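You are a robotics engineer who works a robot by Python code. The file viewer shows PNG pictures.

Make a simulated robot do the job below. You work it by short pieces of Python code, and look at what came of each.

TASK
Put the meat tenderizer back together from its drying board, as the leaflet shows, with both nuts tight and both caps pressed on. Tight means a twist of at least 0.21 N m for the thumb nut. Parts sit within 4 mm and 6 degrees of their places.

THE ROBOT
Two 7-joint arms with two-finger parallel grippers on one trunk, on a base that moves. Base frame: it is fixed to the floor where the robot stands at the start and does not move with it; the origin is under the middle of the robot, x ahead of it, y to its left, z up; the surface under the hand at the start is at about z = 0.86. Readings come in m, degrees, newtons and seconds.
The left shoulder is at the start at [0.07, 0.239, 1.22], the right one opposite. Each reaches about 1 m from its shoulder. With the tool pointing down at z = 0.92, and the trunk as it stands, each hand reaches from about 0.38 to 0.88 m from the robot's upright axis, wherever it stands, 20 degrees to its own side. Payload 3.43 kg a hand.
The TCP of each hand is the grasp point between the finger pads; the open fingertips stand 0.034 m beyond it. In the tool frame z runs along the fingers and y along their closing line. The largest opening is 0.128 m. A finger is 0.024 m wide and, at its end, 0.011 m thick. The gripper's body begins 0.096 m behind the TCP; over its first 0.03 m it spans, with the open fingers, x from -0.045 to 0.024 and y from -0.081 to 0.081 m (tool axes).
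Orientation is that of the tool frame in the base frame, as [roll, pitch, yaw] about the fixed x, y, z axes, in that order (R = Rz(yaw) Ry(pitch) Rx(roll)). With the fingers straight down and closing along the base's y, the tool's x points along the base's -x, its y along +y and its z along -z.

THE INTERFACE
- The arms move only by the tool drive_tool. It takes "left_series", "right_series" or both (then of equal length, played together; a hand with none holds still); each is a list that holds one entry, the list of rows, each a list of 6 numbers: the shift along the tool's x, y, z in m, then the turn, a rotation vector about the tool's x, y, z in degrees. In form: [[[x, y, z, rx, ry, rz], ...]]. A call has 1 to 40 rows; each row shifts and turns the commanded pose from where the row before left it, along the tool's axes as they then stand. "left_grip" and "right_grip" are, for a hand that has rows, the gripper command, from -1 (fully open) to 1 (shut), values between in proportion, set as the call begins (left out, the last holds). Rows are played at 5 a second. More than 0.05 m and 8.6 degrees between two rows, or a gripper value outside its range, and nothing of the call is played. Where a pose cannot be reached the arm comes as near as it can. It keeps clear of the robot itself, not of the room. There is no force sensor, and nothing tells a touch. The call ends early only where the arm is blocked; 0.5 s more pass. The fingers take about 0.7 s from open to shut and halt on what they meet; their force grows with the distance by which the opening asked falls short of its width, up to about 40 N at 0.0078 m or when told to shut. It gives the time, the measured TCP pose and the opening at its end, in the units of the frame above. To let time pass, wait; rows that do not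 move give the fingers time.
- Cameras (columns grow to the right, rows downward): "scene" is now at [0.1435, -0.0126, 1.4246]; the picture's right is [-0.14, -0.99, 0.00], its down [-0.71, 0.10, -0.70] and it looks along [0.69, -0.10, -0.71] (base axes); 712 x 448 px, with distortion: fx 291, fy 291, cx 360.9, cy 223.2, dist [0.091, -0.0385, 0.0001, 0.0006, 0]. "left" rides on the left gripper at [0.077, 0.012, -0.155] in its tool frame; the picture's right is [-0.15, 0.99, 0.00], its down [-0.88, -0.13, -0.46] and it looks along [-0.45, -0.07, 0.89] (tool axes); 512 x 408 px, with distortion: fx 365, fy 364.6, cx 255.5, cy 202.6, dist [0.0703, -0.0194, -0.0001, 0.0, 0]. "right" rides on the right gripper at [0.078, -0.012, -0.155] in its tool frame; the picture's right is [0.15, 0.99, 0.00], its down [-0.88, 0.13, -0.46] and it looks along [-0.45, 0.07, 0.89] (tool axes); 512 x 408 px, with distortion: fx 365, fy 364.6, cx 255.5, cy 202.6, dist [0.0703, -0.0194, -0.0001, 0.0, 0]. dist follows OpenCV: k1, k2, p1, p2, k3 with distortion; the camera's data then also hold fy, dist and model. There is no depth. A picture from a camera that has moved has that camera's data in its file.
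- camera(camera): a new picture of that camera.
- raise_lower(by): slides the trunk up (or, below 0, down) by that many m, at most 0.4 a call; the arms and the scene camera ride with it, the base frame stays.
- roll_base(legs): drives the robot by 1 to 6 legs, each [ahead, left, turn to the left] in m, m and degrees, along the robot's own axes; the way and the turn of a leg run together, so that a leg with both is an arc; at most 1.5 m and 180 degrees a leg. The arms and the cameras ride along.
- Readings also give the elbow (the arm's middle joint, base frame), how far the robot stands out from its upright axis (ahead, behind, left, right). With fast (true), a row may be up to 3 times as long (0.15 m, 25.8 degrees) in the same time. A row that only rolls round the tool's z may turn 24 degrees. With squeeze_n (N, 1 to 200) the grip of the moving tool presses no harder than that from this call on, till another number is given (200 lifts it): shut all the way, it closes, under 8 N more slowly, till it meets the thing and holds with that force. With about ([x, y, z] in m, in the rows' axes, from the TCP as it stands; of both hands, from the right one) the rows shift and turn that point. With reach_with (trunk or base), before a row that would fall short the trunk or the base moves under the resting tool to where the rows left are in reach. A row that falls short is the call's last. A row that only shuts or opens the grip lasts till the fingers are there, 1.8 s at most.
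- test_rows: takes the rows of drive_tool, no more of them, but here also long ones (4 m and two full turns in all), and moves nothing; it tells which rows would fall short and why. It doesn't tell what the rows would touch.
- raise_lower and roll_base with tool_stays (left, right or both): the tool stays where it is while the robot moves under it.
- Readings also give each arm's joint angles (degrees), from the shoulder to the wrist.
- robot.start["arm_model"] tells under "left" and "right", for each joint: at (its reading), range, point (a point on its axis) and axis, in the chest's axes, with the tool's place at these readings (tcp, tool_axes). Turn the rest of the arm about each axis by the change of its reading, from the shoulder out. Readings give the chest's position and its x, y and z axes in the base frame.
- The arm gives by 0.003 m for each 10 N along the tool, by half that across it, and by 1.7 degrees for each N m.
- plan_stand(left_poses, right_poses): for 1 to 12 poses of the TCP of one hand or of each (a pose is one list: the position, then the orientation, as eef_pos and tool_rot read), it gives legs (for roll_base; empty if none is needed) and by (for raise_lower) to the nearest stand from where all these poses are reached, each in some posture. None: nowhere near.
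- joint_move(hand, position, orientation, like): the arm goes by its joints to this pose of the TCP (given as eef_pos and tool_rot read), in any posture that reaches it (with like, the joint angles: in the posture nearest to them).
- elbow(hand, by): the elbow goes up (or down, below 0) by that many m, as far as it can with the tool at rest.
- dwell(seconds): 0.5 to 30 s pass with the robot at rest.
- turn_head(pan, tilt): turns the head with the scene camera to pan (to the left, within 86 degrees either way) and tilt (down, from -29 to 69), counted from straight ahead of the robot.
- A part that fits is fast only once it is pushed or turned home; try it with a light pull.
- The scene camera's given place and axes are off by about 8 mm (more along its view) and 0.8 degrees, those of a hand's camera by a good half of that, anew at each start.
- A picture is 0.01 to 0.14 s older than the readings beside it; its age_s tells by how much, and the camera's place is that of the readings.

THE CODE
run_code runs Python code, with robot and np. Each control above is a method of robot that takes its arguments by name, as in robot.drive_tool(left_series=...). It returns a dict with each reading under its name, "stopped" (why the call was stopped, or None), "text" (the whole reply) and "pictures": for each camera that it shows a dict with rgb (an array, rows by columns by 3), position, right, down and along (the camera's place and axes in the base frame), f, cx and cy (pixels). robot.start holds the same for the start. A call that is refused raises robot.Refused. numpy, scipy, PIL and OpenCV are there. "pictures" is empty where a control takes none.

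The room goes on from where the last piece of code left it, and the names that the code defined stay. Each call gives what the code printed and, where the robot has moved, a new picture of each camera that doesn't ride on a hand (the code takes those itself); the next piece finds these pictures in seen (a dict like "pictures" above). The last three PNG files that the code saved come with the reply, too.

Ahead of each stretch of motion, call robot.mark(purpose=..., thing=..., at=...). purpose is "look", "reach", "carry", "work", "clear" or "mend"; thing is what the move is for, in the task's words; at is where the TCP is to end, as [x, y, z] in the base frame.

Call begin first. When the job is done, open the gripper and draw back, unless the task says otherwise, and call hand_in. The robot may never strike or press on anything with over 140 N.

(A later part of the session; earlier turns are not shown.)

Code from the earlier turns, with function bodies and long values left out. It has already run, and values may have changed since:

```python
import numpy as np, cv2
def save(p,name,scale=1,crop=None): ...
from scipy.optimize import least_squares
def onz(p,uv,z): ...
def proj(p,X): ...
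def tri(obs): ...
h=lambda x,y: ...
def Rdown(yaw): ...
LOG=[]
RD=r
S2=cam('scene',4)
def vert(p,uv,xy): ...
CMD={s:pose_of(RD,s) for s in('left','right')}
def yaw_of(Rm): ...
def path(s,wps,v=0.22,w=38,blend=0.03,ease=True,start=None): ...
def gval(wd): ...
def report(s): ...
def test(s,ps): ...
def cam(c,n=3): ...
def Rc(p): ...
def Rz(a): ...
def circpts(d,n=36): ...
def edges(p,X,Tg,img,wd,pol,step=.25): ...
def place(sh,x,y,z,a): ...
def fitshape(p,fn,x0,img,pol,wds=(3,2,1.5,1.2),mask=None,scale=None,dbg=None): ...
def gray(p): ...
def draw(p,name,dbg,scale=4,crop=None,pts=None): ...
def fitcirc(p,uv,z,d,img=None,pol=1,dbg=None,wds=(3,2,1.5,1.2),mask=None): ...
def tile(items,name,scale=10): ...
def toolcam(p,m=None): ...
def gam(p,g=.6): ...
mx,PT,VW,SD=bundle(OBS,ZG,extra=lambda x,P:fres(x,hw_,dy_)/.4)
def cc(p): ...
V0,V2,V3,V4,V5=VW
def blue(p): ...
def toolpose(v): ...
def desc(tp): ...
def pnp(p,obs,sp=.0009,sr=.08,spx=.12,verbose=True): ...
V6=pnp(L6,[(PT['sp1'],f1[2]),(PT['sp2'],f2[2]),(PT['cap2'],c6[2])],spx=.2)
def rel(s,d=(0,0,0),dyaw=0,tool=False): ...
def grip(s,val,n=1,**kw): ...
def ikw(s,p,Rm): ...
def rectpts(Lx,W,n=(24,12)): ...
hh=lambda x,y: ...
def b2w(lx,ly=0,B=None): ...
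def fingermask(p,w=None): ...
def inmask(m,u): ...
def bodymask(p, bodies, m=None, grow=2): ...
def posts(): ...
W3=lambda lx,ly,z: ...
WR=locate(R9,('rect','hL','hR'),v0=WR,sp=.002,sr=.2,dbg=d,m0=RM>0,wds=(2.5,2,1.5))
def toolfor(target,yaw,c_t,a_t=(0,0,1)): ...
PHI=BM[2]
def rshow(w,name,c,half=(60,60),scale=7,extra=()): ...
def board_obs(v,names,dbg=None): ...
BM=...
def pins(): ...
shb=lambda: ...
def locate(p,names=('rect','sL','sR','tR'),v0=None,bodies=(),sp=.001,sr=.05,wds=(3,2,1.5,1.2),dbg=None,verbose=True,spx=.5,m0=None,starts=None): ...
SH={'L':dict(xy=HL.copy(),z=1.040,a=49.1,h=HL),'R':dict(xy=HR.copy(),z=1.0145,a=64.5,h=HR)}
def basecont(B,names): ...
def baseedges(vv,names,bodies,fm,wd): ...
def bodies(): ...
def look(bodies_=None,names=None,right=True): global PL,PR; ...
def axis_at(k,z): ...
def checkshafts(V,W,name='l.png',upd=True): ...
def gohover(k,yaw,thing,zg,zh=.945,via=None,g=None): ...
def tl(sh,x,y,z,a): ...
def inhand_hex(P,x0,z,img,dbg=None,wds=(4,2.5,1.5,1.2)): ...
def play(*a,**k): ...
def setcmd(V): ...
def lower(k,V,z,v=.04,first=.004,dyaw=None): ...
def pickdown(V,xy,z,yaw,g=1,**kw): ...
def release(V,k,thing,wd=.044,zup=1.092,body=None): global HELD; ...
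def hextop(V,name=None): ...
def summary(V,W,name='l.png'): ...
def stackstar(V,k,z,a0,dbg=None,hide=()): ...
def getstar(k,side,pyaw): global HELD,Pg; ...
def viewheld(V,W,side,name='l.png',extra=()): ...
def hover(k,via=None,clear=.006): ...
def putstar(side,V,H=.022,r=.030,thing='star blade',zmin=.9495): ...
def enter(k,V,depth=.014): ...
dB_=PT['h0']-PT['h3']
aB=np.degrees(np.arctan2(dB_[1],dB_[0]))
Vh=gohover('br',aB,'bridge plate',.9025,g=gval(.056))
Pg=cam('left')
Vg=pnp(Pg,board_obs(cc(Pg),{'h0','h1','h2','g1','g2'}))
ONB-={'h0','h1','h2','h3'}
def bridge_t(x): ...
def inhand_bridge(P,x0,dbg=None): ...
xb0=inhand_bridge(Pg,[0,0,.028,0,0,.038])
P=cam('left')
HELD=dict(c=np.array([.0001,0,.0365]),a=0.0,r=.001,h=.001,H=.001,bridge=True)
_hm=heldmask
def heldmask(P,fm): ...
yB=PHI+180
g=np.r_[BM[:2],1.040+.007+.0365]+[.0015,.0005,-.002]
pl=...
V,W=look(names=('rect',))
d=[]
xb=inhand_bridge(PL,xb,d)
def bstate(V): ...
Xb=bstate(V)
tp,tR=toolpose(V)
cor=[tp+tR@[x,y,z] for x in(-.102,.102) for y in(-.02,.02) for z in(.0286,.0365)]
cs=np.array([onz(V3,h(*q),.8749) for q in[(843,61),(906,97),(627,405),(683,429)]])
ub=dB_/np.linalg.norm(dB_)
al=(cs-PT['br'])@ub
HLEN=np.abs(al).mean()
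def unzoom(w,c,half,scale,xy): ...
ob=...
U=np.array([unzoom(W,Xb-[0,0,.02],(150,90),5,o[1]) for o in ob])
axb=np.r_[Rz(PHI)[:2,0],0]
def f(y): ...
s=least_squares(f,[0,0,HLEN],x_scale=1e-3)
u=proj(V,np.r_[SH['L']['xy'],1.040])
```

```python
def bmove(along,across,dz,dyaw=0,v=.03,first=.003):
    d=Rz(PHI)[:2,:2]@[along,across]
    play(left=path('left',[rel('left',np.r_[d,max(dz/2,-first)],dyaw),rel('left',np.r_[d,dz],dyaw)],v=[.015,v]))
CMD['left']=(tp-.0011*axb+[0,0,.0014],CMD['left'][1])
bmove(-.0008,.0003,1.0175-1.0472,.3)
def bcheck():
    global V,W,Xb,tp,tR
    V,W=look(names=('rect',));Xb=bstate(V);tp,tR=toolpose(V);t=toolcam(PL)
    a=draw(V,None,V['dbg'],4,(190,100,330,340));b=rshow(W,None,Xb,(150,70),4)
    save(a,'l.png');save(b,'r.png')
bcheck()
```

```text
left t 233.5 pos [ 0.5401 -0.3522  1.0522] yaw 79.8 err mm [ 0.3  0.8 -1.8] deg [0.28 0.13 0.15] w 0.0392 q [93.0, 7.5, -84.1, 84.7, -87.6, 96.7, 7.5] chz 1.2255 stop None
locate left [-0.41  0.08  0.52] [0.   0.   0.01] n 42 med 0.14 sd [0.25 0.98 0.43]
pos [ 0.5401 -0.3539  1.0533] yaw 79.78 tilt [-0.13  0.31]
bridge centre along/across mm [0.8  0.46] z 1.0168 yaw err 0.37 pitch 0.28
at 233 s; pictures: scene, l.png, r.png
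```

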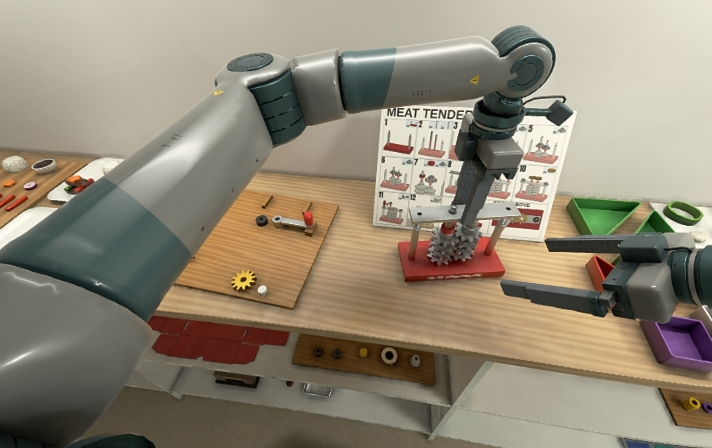

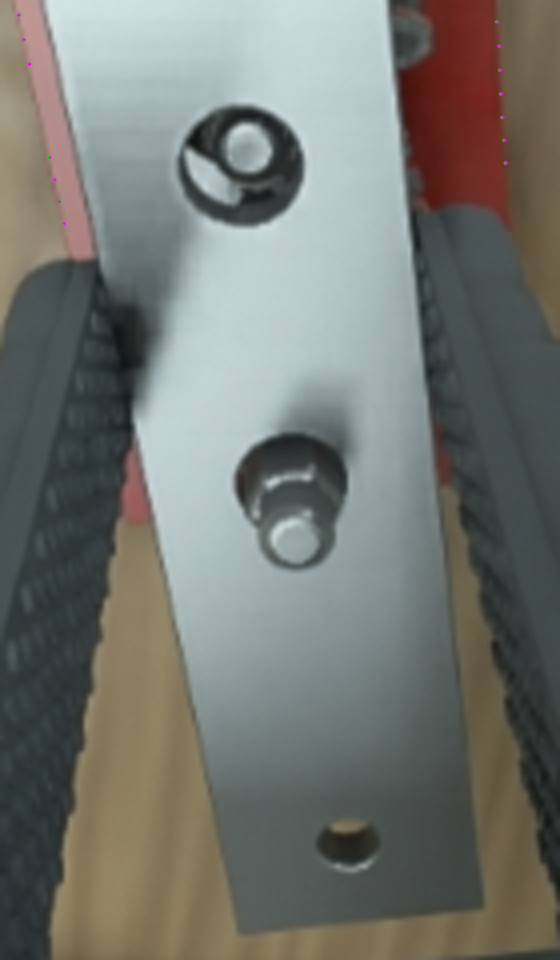

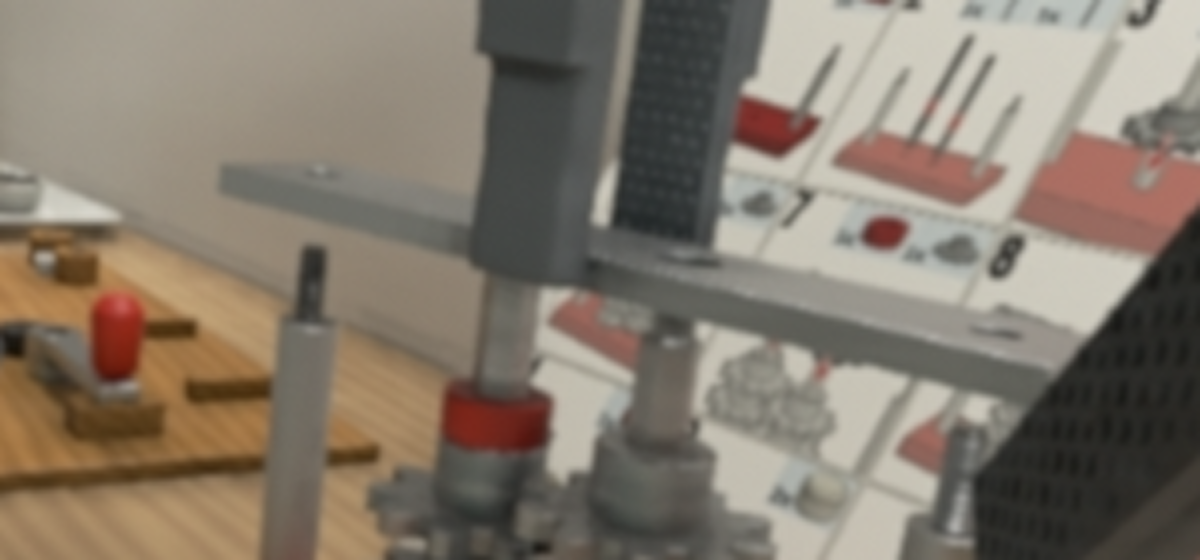

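```python
def tipoff(V,zoomL,zoomR):
    tp,tR=toolpose(V);out=[]
    for k,q in(('L',zoomL),('R',zoomR)):
        u=(190+q[0]/4-.5,100+q[1]/4-.5);f=fitcirc(V,u,SH[k]['z'],.0062,img=blue(V),pol=-1,wds=(1.5,1.2));X=f[0][:2]
        hole=tp+tR@(HELD['c']+[(-1 if k=='L' else 1)*.0226,0,0]);print(k,'dia %.1f res %.2f'%(f[0][2]*1e3,f[1]),'hole - tip along/across',(Rz(PHI)[:2,:2].T@(hole[:2]-X)*1e3).round(2),'tip - nominal',(Rz(PHI)[:2,:2].T@(X-SH[k]['tip'])*1e3).round(2))
tipoff(V,(292,543),(246,147))
hl_=[tp+tR@[s*.0884,0,.0286] for s in(-1,1)]
print([proj(W,X)-unzoom(W,Xb,(150,70),4,q) for X,q in zip(hl_,((318,172),(996,331)))])
print([proj(W,X)-unzoom(W,Xb,(150,70),4,q) for X,q in((W3(-BM[6],0,BM[8]),(314,248)),(W3(BM[6],0,BM[8]),(968,425)))])
```

```text
L dia 6.4 res 0.17 hole - tip along/across [-0.47 -0.02] tip - nominal [1.58 0.04]
R dia 6.5 res 0.17 hole - tip along/across [0.73 0.5 ] tip - nominal [0.6  0.03]
[array([-1.2954, -0.6146]), array([-0.5453, -0.9696])]
[array([-0.3754,  0.5993]), array([-0.9422, -0.6766])]
at 233 s; pictures: none, as the robot has not moved
```

```python
z0=tp[2];setcmd(V);bmove(-.0004,-.0003,-.0175,-.15,v=.02);bcheck();print(tp[2]-z0);d=[];xb=inhand_bridge(PL,xb,d)
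```

```text
left t 235.2 pos [ 0.5414 -0.3515  1.0357] yaw 79.8 err mm [ 1.5  1.9 -0.1] deg [0.21 0.1  0.26] w 0.0392 q [91.6, 7.7, -84.9, 85.2, -88.8, 95.5, 7.6] chz 1.2255 stop None
locate left [ 0.22 -0.04  0.69] [ 0. -0.  0.] n 37 med 0.14 sd [0.24 0.98 0.42]
pos [ 0.5395 -0.3529  1.0353] yaw 79.80 tilt [-0.07  0.28]
bridge centre along/across mm [-0.09 -0.24] z 0.9988 yaw err 0.40 pitch 0.27
-0.017943415139888286
bridge in hand [ 0.31 -0.07 27.94] ang -0.19 pitch -0.61 w 39.0 res 0.13 n 0.83
at 235 s; pictures: scene, l.png, r.png
```

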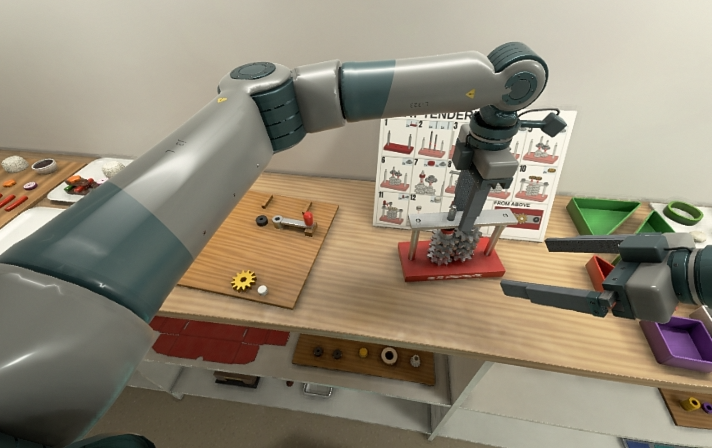

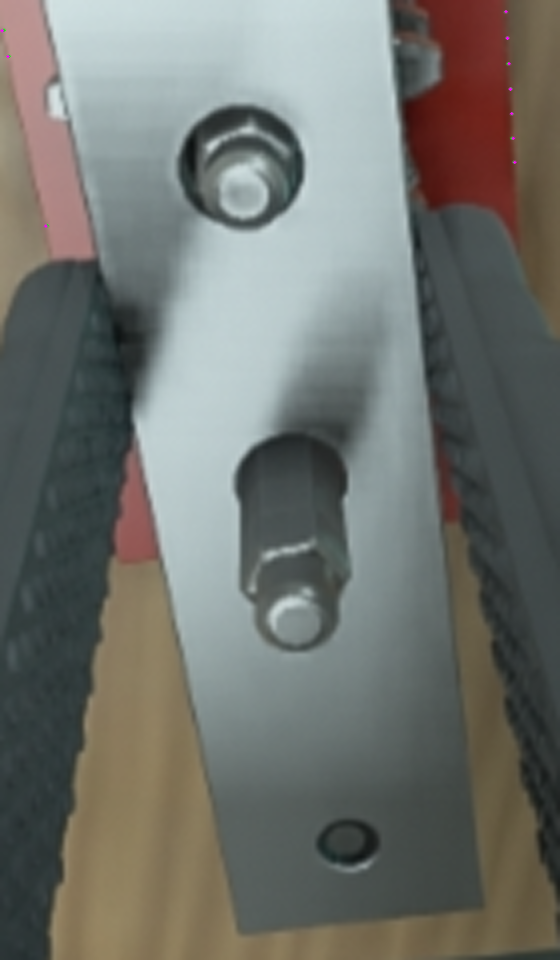

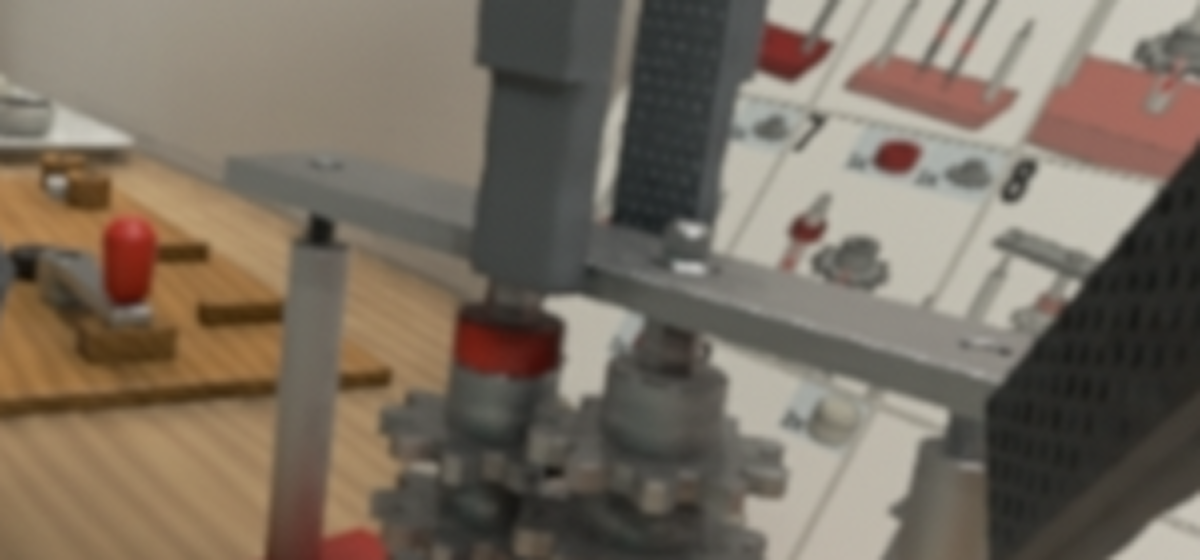

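```python
setcmd(V);play(left=path('left',[rel('left',(0,0,-.0138))],v=.03));bcheck();print(tp[2])
NM=('rect','pL','pR','tL','tR')
BRB=[(b2w(-.095),.9856,b2w(.095),.9936,.026)]
robot.mark(purpose='clear',thing='bridge plate',at=[float(BM[0]),float(BM[1]),1.092])
setcmd(V);grip('left',gval(.056),2,quiet=True);HELD={}
p0=CMD['left'][0];play(left=path('left',[([p0[0],p0[1],1.092],yB)],v=.15),quiet=True)
_be=baseedges
def baseedges(vv,names,bodies,fm,wd):
    E=_be(vv,[n for n in names if n=='rect'],list(bodies)+BRB,fm,wd)
    return E+_be(vv,[n for n in names if n!='rect'],shb(),fm,wd)
V,W=look();setcmd(V);draw(V,'l.png',V['dbg'],3,(100,0,420,360));rshow(W,'r.png',np.r_[BM[:2],.97],(150,110),4)
```

```text
left t 236.3 pos [ 0.5409 -0.3504  1.022 ] yaw 79.8 err mm [1.4 2.5 0.5] deg [-0.08 -0.09  0.19] w 0.0392 q [90.6, 7.9, -85.5, 85.7, -89.8, 94.6, 7.7] chz 1.2255 stop None
locate left [-0.47  0.09  0.98] [0.   0.   0.02] n 36 med 0.14 sd [0.23 0.98 0.39]
pos [ 0.5403 -0.3517  1.0228] yaw 79.67 tilt [-0.03  0.18]
bridge centre along/across mm [-1.32  0.31] z 0.9863 yaw err 0.26 pitch 0.17
1.0227976560353964
locate left [-0.83  0.22 -0.06] [-0.01 -0.01 -0.  ] n 112 med 0.24 sd [0.13 0.18 0.44]
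pos [ 0.5406 -0.3514  1.0919] yaw 79.27 tilt [-0.22 -0.32]
at 238 s; pictures: scene, l.png, r.png
```

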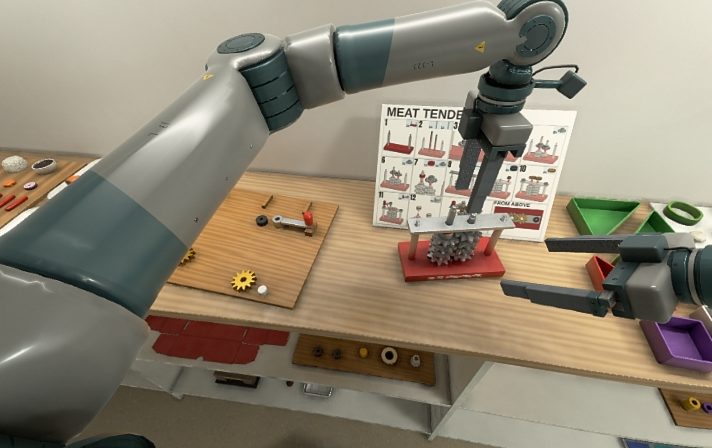

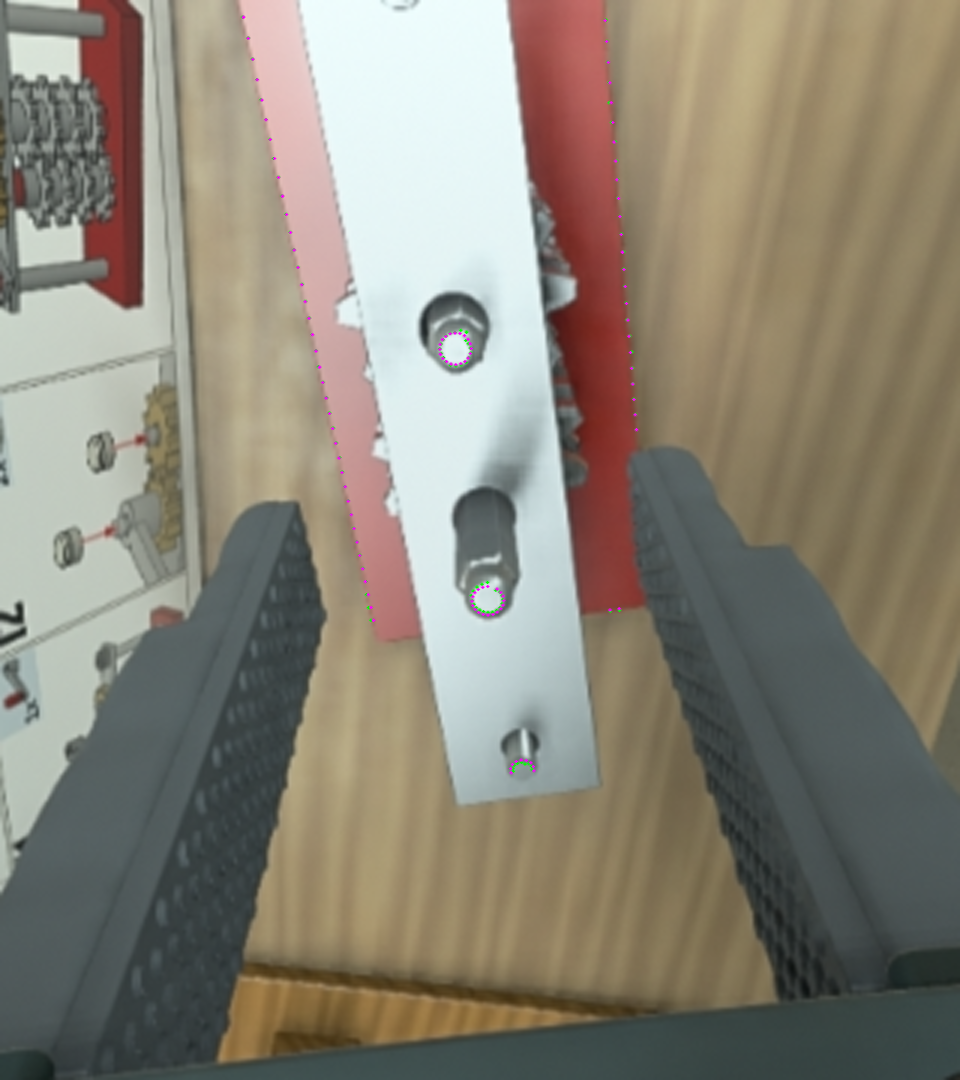

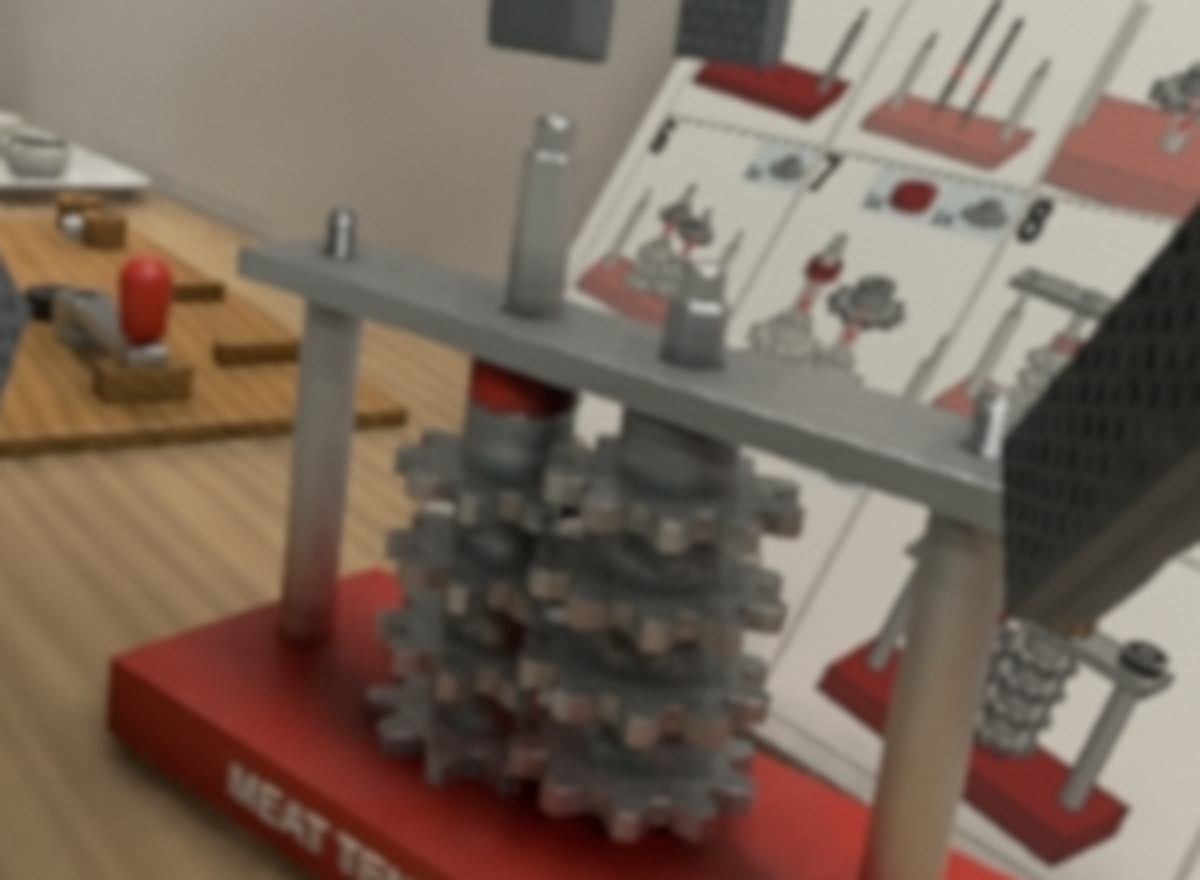

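```python
Vbr=V
def nutobs(v,uv):
    X=onz(v,uv,.881);return fitcirc(v,uv,.881,.0085,wds=(2,1.5,1.2)),fitcirc(v,uv,.881,.030,img=v['f32'],pol=0,wds=(2,1.5,1.2))
for k,ob in dict(nut1=[(V5,h(736,177)),(V6,h(815,31)),(V0,h(735,597))],nut2=[(V3,h(583,364)),(V4,h(421,61)),(V0,h(456,561)),(V2,hh(52,541))]).items():
    fs=[(v,)+nutobs(v,uv) for v,uv in ob]
    for f in fs: print(f[1][0],round(f[1][1],2),f[2][0],round(f[2][1],2))
    X,res=tri([(f[0],f[1][2]) for f in fs]);print(k,X,res);PT[k]=X
for y in(200,235,-85): print(y,ikw('left',W3(-BM[6],0,1.04),Rdown(y)),ikw('left',W3(BM[6],0,1.04),Rdown(y)))
print('leaflet top',tri([(S2,h(766,202)),(WR,hh(672,167))]))
```

```text
[0.8519 0.2819 0.0095] 0.09 [0.8518 0.2824 0.0295] 0.2
[0.8519 0.2816 0.0096] 0.1 [0.852  0.2822 0.0293] 0.2
[0.8517 0.282  0.0079] 0.1 [0.8511 0.282  0.0297] 0.12
nut1 [0.8519 0.2819 0.8808] [array([-0., -0.]), array([0.3, 0.2]), array([-0.1, -0. ])]
[0.7823 0.0675 0.0088] 0.06 [0.7825 0.0676 0.0295] 0.16
[0.7822 0.0677 0.0098] 0.05 [0.7829 0.0673 0.0294] 0.28
[0.7824 0.0675 0.0078] 0.11 [0.782  0.0677 0.0294] 0.1
[0.7822 0.0676 0.0085] 0.05 [0.782  0.0676 0.0295] 0.12
nut2 [0.7822 0.0676 0.8812] [array([ 0.1, -0. ]), array([-0.2, -0. ]), array([-0. , -0.1]), array([0., 0.])]
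200 (array([ 103.,   19., -100.,   99.,  -79.,   82.,  128.]), np.float64(0.0), 33, array([0.631, 0.061, 1.315])) (array([100.,  -6., -98.,  65., -77.,  86., 120.]), np.float64(0.0), 17, array([ 0.549, -0.103,  1.293]))
235 (array([ 108.,   18., -108.,   99.,  -74.,   76.,  162.]), np.float64(0.0), 10, array([0.621, 0.058, 1.35 ])) (array([ 102.,   -6., -103.,   65.,  -73.,   83.,  154.]), np.float64(0.0), 17, array([ 0.544, -0.104,  1.308]))
-85 (array([  99.,   19.,  -94.,   99.,  -82.,   87., -156.]), np.float64(0.0), 16, array([0.636, 0.062, 1.288])) (array([  97.,   -5.,  -93.,   65.,  -82.,   89., -165.]), np.float64(0.0), 7, array([ 0.552, -0.103,  1.275]))
leaflet top (array([ 0.8515, -0.2698,  1.1267]), [array([-0.3,  0.5]), array([-0.6,  0.6])])
at 238 s; pictures: none, as the robot has not moved
```

```python
_yaw_raw=yaw_of
def yaw_of(Rm):
    y=_yaw_raw(Rm);ref=RD['left_joint angles'][6]+90
    return y+360*np.round((ref-y)/360)
print(yaw_of(CMD['left'][1]))
_bo=board_obs
ONB|={'nut1','nut2'}
def board_obs(v,names,dbg=None):
    o=_bo(v,[k for k in names if k[:3]!='nut'],dbg);fm=fingermask(v)
    for k in names:
        if k[:3]!='nut': continue
        u=proj(v,PT[k])
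        if not(14<u[0]<498 and 14<u[1]<360) or inmask(fm,proj(v,place(circpts(.014,12),*PT[k],0)[0])).any(): continue
        f=fitcirc(v,u,PT[k][2],.0098,dbg=dbg,wds=(5,3,2,1.2))
        if f and f[1]<.25: o.append((PT[k],f[2],k))
    return o
Vh=gohover('nut2',215,'thumb nut',.904,g=gval(.044));draw(Vh,'l.png',Vh['dbg'],2);report('left')
```

```text
79.32801457377008
['nut2']
pnp [ 0.79 -0.17 -0.24] [-0.   -0.01 -0.  ] res [0.01]
pos [0.7847 0.067  0.9417] yaw 215.00 tilt [ 0.01 -0.32]
left t 244.1 pos [0.7845 0.068  0.9424] yaw 215.0 err mm [ 2.3  0.4 -2.6] deg [-0.17 -0.02  0.  ] w 0.0445 q [83.0, 60.4, -86.7, 95.8, -93.7, 87.2, 100.5] chz 1.2251 stop None
at 244 s; pictures: scene, l.png
```

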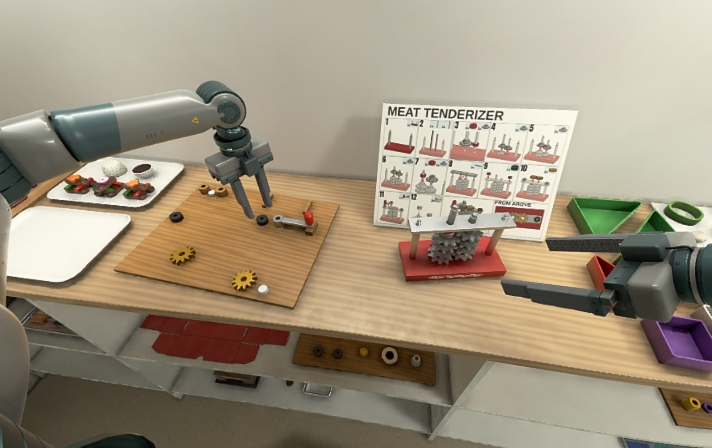

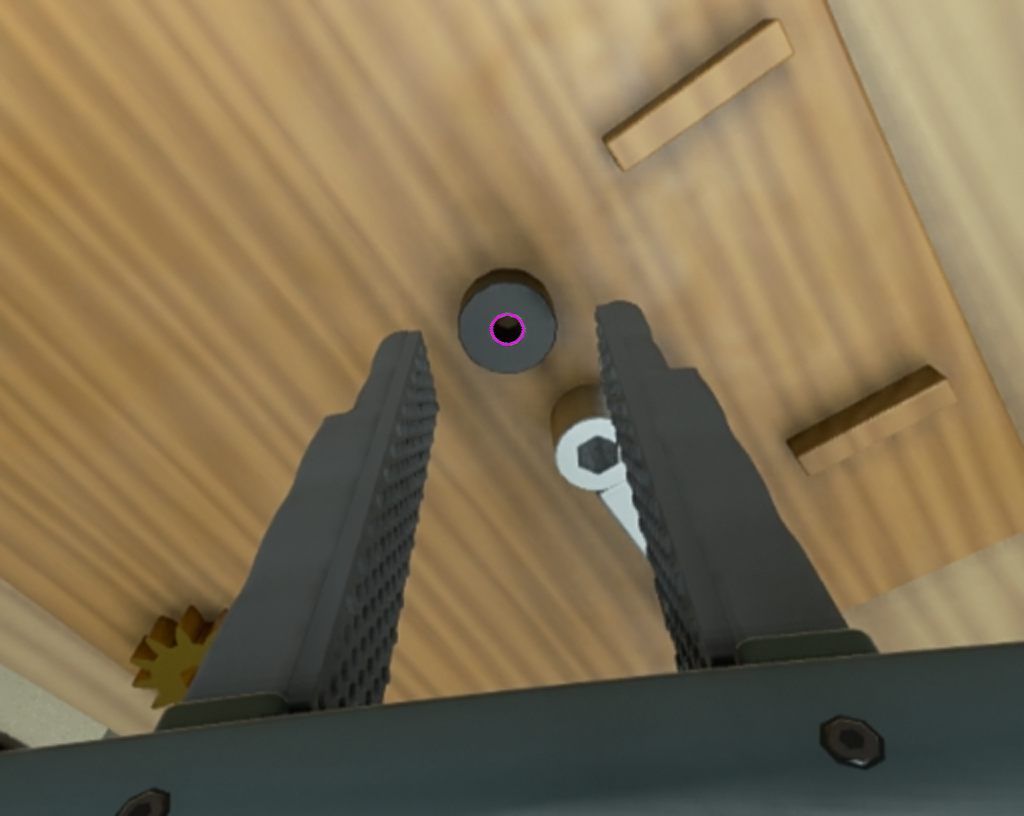

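```python
def inhand_round(P,z,dia,x0=(0,0),dbg=None,pol=1,img=None,wds=(3,2,1.5,1.2),mask=None):
    t=toolcam(P);r=fitshape(t,lambda y:tl(circpts(y[2],36),y[0],y[1],z,0),[*x0,dia],gray(P) if img is None else img,pol,wds=wds,dbg=dbg,scale=1e-3,mask=mask)
    print('in hand round',(r[0]*1e3).round(2),'res %.2f'%r[1]);return r[0]
def getnut(k,Vh,yaw):
    global HELD,Pg
    pickdown(Vh,PT[k][:2],.9035,yaw);ONB.discard(k);assert .026<RD['left_gripper_width']<.031
    Pg=cam('left');d=[];o=board_obs(cc(Pg),ONB);zg=np.mean([RD['left_eef_pos'][2],toolpose(cc(Pg))[0][2],.9045,.9045]) if len(o)<2 else toolpose(pnp(Pg,o))[0][2]
    print('zg',zg,[a[2] for a in o]);x=inhand_round(Pg,zg-.881,.0098,dbg=d);Pg['dbg']=d
    HELD=dict(c=np.array([x[0],x[1],zg-.867]),a=0,r=.016,h=.014,H=.014)
getnut('nut2',Vh,215)
PLp=b2w(-BM[6]);PRp=b2w(BM[6])
robot.mark(purpose='carry',thing='thumb nut',at=[float(PLp[0]),float(PLp[1]),1.04])
g=toolfor(np.r_[PLp,BM[8]+.007]+[.0015,.0005,-.002],236,HELD['c'])
pl=path('left',[rel('left',(0,0,.05)),(np.r_[PLp+[.03,.07],1.075],234),(g[0]+[0,0,.015],236),g],v=[.18,.22,.15,.06]);test('left',pl);play(left=pl)
V,W=look()
def nstate(V,xy):
    tp,tR=toolpose(V);Xb=tp+tR@HELD['c'];print('nut bottom - stud',((Xb[:2]-xy)*1e3).round(2),'z %.4f'%Xb[2],'yaw %.2f'%yaw_of(tR),'cmd yaw %.2f'%yaw_of(CMD['left'][1]));return Xb
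Xb=nstate(V,PLp);d=[];inhand_round(PL,HELD['c'][2]-.014,.0098,dbg=d)
draw(V,'l.png',V['dbg']+d,2.5);rshow(W,'r.png',Xb,(50,45),9,[(proj(W,[Xb,np.r_[PLp,BM[8]]]),None)]);draw(gam(Pg),'s.png',Pg['dbg'],6,(200,120,320,230))
```

```text
left t 246.5 pos [0.7806 0.0662 0.9056] yaw 215.0 err mm [-1.6 -1.4  2.1] deg [-0.    0.09  0.02] w 0.0268 q [79.5, 60.0, -87.5, 95.4, -95.9, 83.9, 100.8] chz 1.2251 stop None
zg 0.9046647455203337 []
in hand round [ 0.41 -0.04  9.76] res 0.10
every row is in reach
left t 250.8 pos [ 0.5553 -0.2646  1.0493] yaw 236.1 err mm [-1.9  1.3  0.3] deg [0.11 0.17 0.1 ] w 0.0268 q [92.5, 19.4, -84.1, 99.7, -86.7, 96.3, 166.9] chz 1.2282 stop None
locate left [ 1.75 -0.94  0.57] [-0.01 -0.01 -0.01] n 68 med 0.13 sd [0.17 0.2  0.86]
pos [ 0.556  -0.2662  1.05  ] yaw 236.09 tilt [-0.03  0.15]
nut bottom - stud [0.26 0.37] z 1.0124 yaw 236.09 cmd yaw 236.02
in hand round [ 0.32 -0.07  9.96] res 0.10
at 251 s; pictures: scene, l.png, r.png, s.png
```

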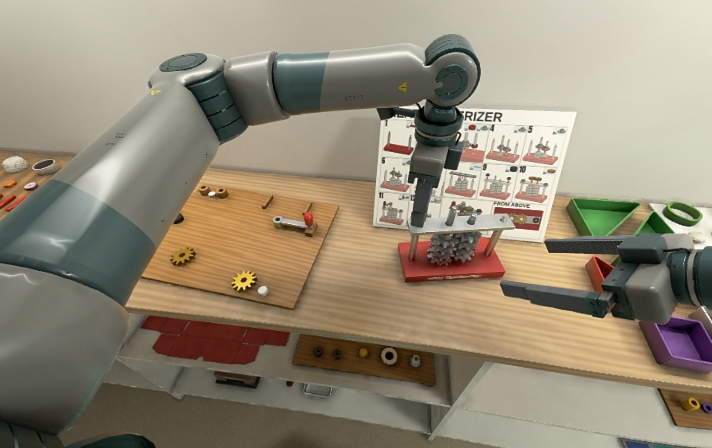

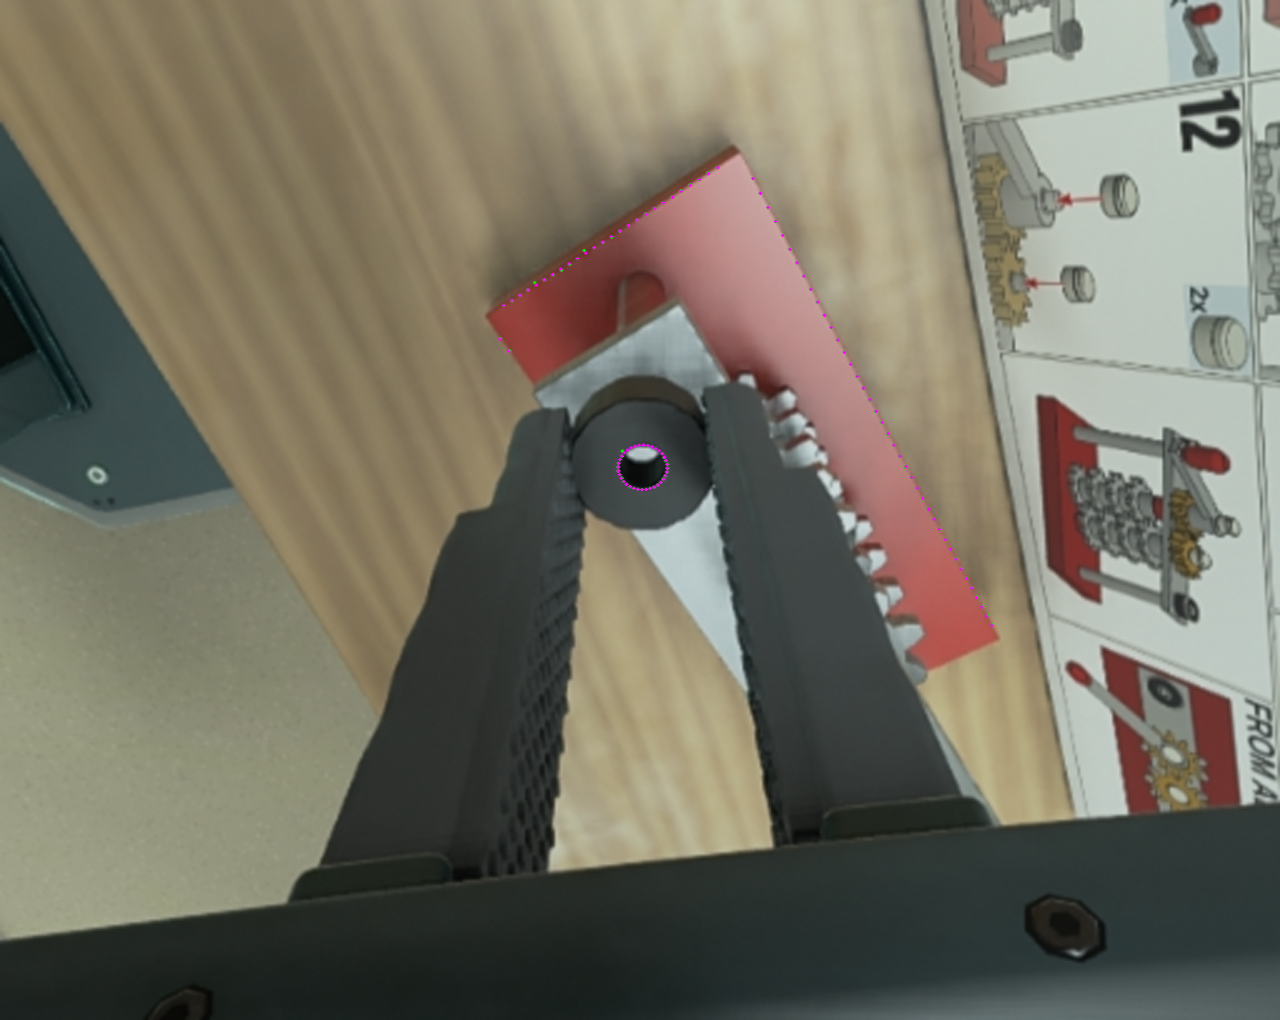

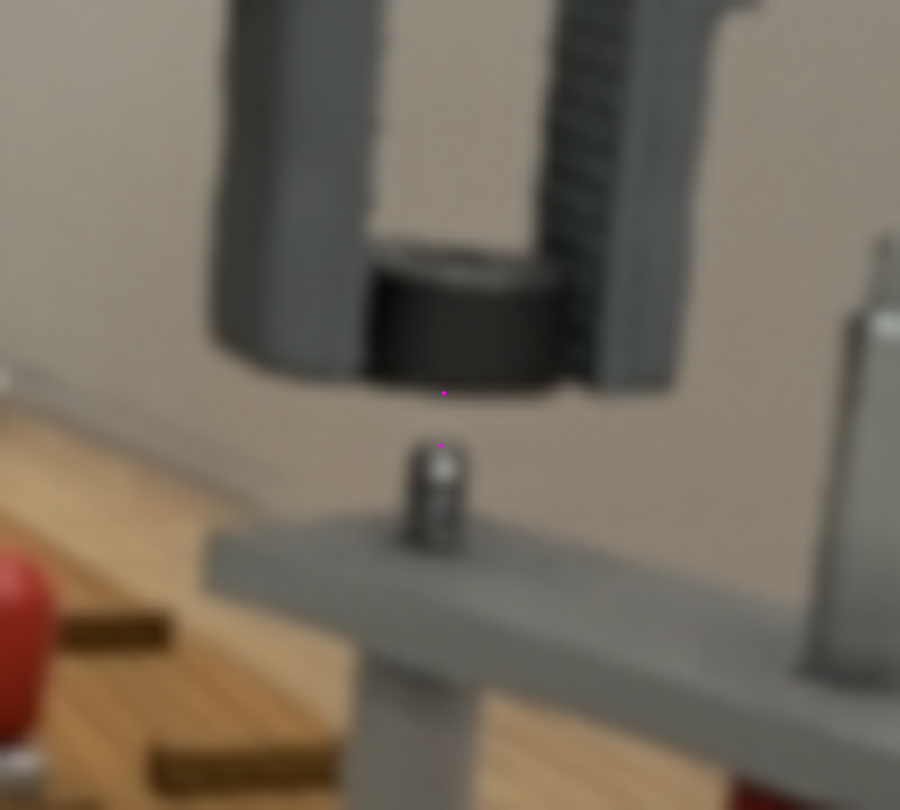

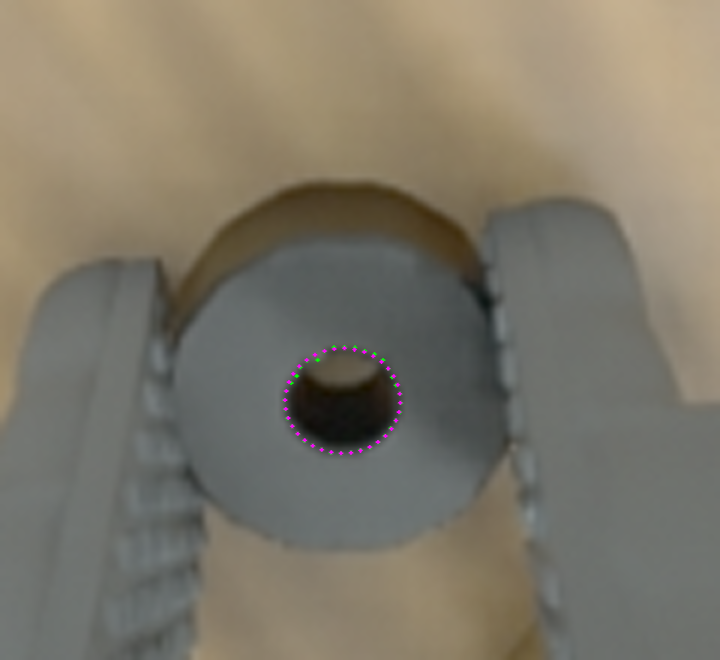

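```python
def nutview(name='r.png',xy=None):
    xy=PLp if xy is None else xy
    return rshow(W,name,np.r_[xy,1.003],(40,28),11,[(proj(W,[np.r_[xy,.9936],np.r_[xy,BM[8]]]),None)])
def both(xy,name='l.png'):
    a=draw(gam(V,.8),None,[],5,(195,125,320,248));b=nutview(None,xy);H=max(a.shape[0],b.shape[0]);save(np.hstack([np.pad(x,((0,H-x.shape[0]),(0,4),(0,0))) for x in(a,b)]),name)
setcmd(V);e=Xb[:2]-PLp
play(left=path('left',[rel('left',np.r_[-e,-.004]),rel('left',np.r_[-e,-.0135])],v=[.02,.025]))
V,W=look();Xb=nstate(V,PLp);inhand_round(PL,HELD['c'][2]-.014,.0098);both(PLp)
```

```text
left t 252.1 pos [ 0.5558 -0.2667  1.0359] yaw 236.1 err mm [ 0.  -0.2 -0.6] deg [-0.06  0.1   0.07] w 0.0268 q [91.4, 19.4, -84.7, 100.0, -87.9, 95.4, 167.0] chz 1.2282 stop None
locate left [ 0.94 -2.37  0.75] [-0.01 -0.01 -0.01] n 68 med 0.13 sd [0.16 0.18 0.77]
pos [ 0.5551 -0.2699  1.0365] yaw 236.14 tilt [ 0.  -0.1]
nut bottom - stud [-0.68 -3.51] z 0.9989 yaw 236.14 cmd yaw 236.04
in hand round [ 0.36 -0.1   9.9 ] res 0.13
at 252 s; pictures: scene, l.png
```

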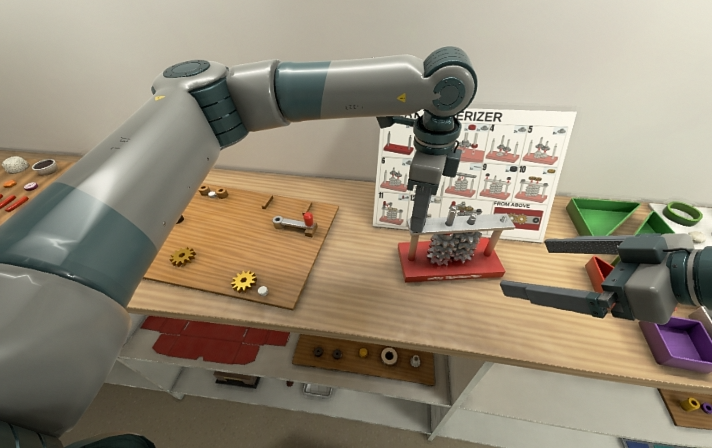

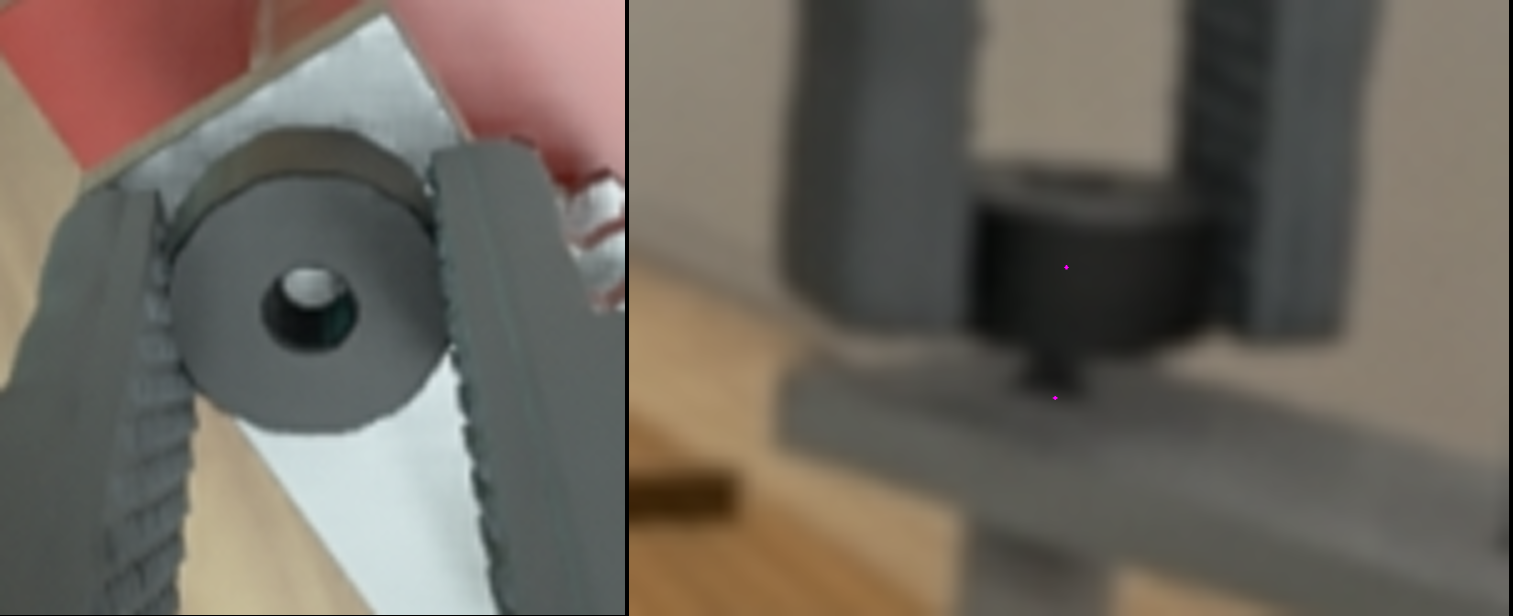

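```python
fm=fingermask(Vbr);d=[]
r=fitshape(Vbr,lambda x:place(rectpts(.209,x[3],(50,12)),x[0],x[1],.9936,x[2]),[BM[0],BM[1],PHI,.0395],Vbr['f32'],0,mask=lambda X,e:~inmask(fm,e),dbg=d,scale=[1e-3,1e-3,1,1e-3],wds=(2,1.5,1.2));print(r,(Rz(PHI)[:2,:2].T@(r[0][:2]-BM[:2]))*1e3)
BR=r[0]
_bc2=basecont
def basecont(B,names):
    if names[0]=='br': return place(rectpts(.209,BR[3],(50,14)),BR[0],BR[1],.9936,BR[2])
    return _bc2(B,names)
TOP=[]
def baseedges(vv,names,bodies,fm,wd):
    fm=heldmask(vv,fm) if vv['cam']=='left' else fm
    up=[(SH[k]['h'],.9936,SH[k]['h'],SH[k]['z']+.003,.008) for k in 'LR']+TOP
    mu=bodymask(vv,up,fm);mb=bodymask(vv,list(bodies)+BRB+posts(),mu);E=[]
    for nm in names:
        X,Tg=basecont(BM,[nm])
        if ((X-vv['position'])@Rc(vv))[:,2].min()<.03: continue
        if nm[0] in 'tp': e,n,b,ok=edges(vv,X,Tg,vv['f32'][...,2],wd,-1);m=mu if nm[0]=='t' else fm
        else:
            e,n,b,ok=edges(vv,X,Tg,vv['f32'],wd,0);out=np.c_[Tg[:,1],-Tg[:,0]];side=((vv['position'][:2]-X[:,:2])*out).sum(1)>.004
            if vv['cam']=='left':
                e2,n2,b2,ok2=edges(vv,X,Tg,vv['f32'][...,0 if nm=='rect' else 2],wd,-1);e[side]=e2[side];b[side]=b2[side];ok[side]=ok2[side]
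            m=mb if nm=='rect' else mu
        ok&=~inmask(m,e)&(b>4);E.append((nm,ok,X[ok],e[ok],n[ok]))
    return E
NM=('rect','br','pL','pR')
for p in [q for q in LOG if q['cam']=='left'][-2:]:
    d=[];V=locate(p,NM,bodies=bodies(),dbg=d);Xb=nstate(V,PLp)
draw(V,'l.png',d,4,(170,40,420,300))
```

```text
(array([   0.5403,   -0.3514, -100.3914,    0.0394]), 0.1210196703072727, np.float64(0.8467741935483871)) [-1.5784  0.367 ]
locate left [ 1.62 -0.69  1.28] [-0.04 -0.04  0.  ] n 97 med 0.14 sd [0.15 0.16 0.42]
nut bottom - stud [0.15 0.61] z 1.0131 yaw 236.10 cmd yaw 236.04
locate left [1.51 1.29 0.85] [-0.03 -0.03 -0.01] n 94 med 0.14 sd [0.14 0.15 0.38]
nut bottom - stud [-0.09  0.14] z 0.9990 yaw 236.14 cmd yaw 236.04
at 252 s; pictures: l.png
```

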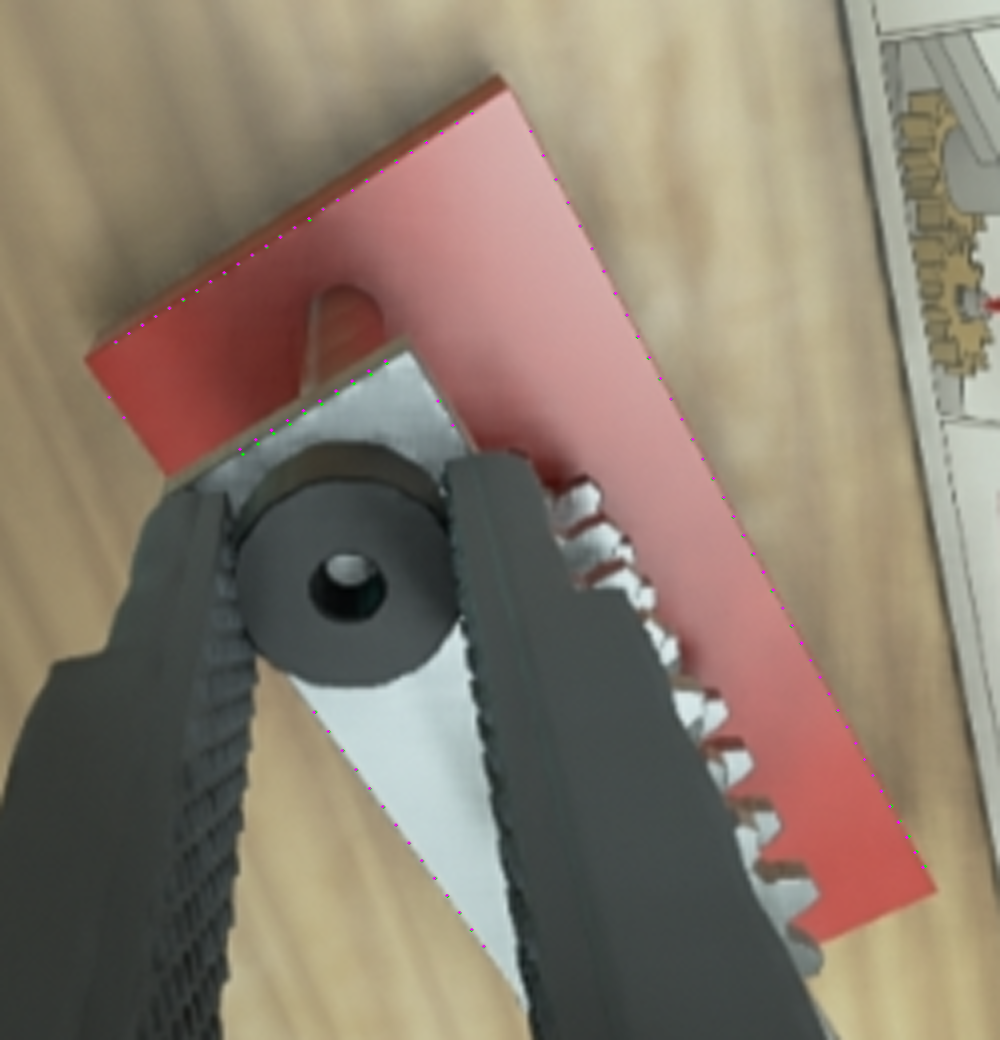

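```python
W0=W;setcmd(V)
play(left=path('left',[rel('left',(0,0,-.0055))],v=.015))
V,W=look();Xb=nstate(V,PLp);inhand_round(PL,HELD['c'][2]-.014,.0098);both(PLp)
def rdz(Wa,Wb,xy,z=1.03,half=(26,26)):
    u=np.round(proj(Wa,np.r_[xy,z])).astype(int);t=gray(Wa)[u[1]-half[1]:u[1]+half[1],u[0]-half[0]:u[0]+half[0]]
    s=gray(Wb)[u[1]-half[1]-14:u[1]+half[1]+14,u[0]-half[0]-14:u[0]+half[0]+14];k=6
    r=cv2.matchTemplate(cv2.resize(s,None,fx=k,fy=k,interpolation=cv2.INTER_CUBIC),cv2.resize(t,None,fx=k,fy=k,interpolation=cv2.INTER_CUBIC),cv2.TM_CCOEFF_NORMED);j=np.array(cv2.minMaxLoc(r)[3])/k-14
    return (vert(Wb,u+j,xy)[2]-vert(Wa,u,xy)[2])*1e3,r.max()
print(rdz(W0,W,PLp,1.016,(26,12)))
```

```text
left t 252.9 pos [ 0.5552 -0.2663  1.0355] yaw 236.1 err mm [-0.4 -0.1  4.4] deg [-0.15 -0.09  0.06] w 0.0268 q [91.2, 19.5, -84.7, 99.9, -88.1, 95.2, 166.9] chz 1.2284 stop None
locate left [ 2.04  0.5  -0.29] [-0.02 -0.02  0.02] n 94 med 0.15 sd [0.14 0.15 0.39]
pos [ 0.5561 -0.2666  1.036 ] yaw 236.01 tilt [ 0.01 -0.18]
nut bottom - stud [ 0.34 -0.25] z 0.9983 yaw 236.01 cmd yaw 236.06
in hand round [ 0.4  -0.05  9.94] res 0.09
(np.float64(-1.204898609287186), np.float32(0.9977905))
at 253 s; pictures: scene, l.png
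```

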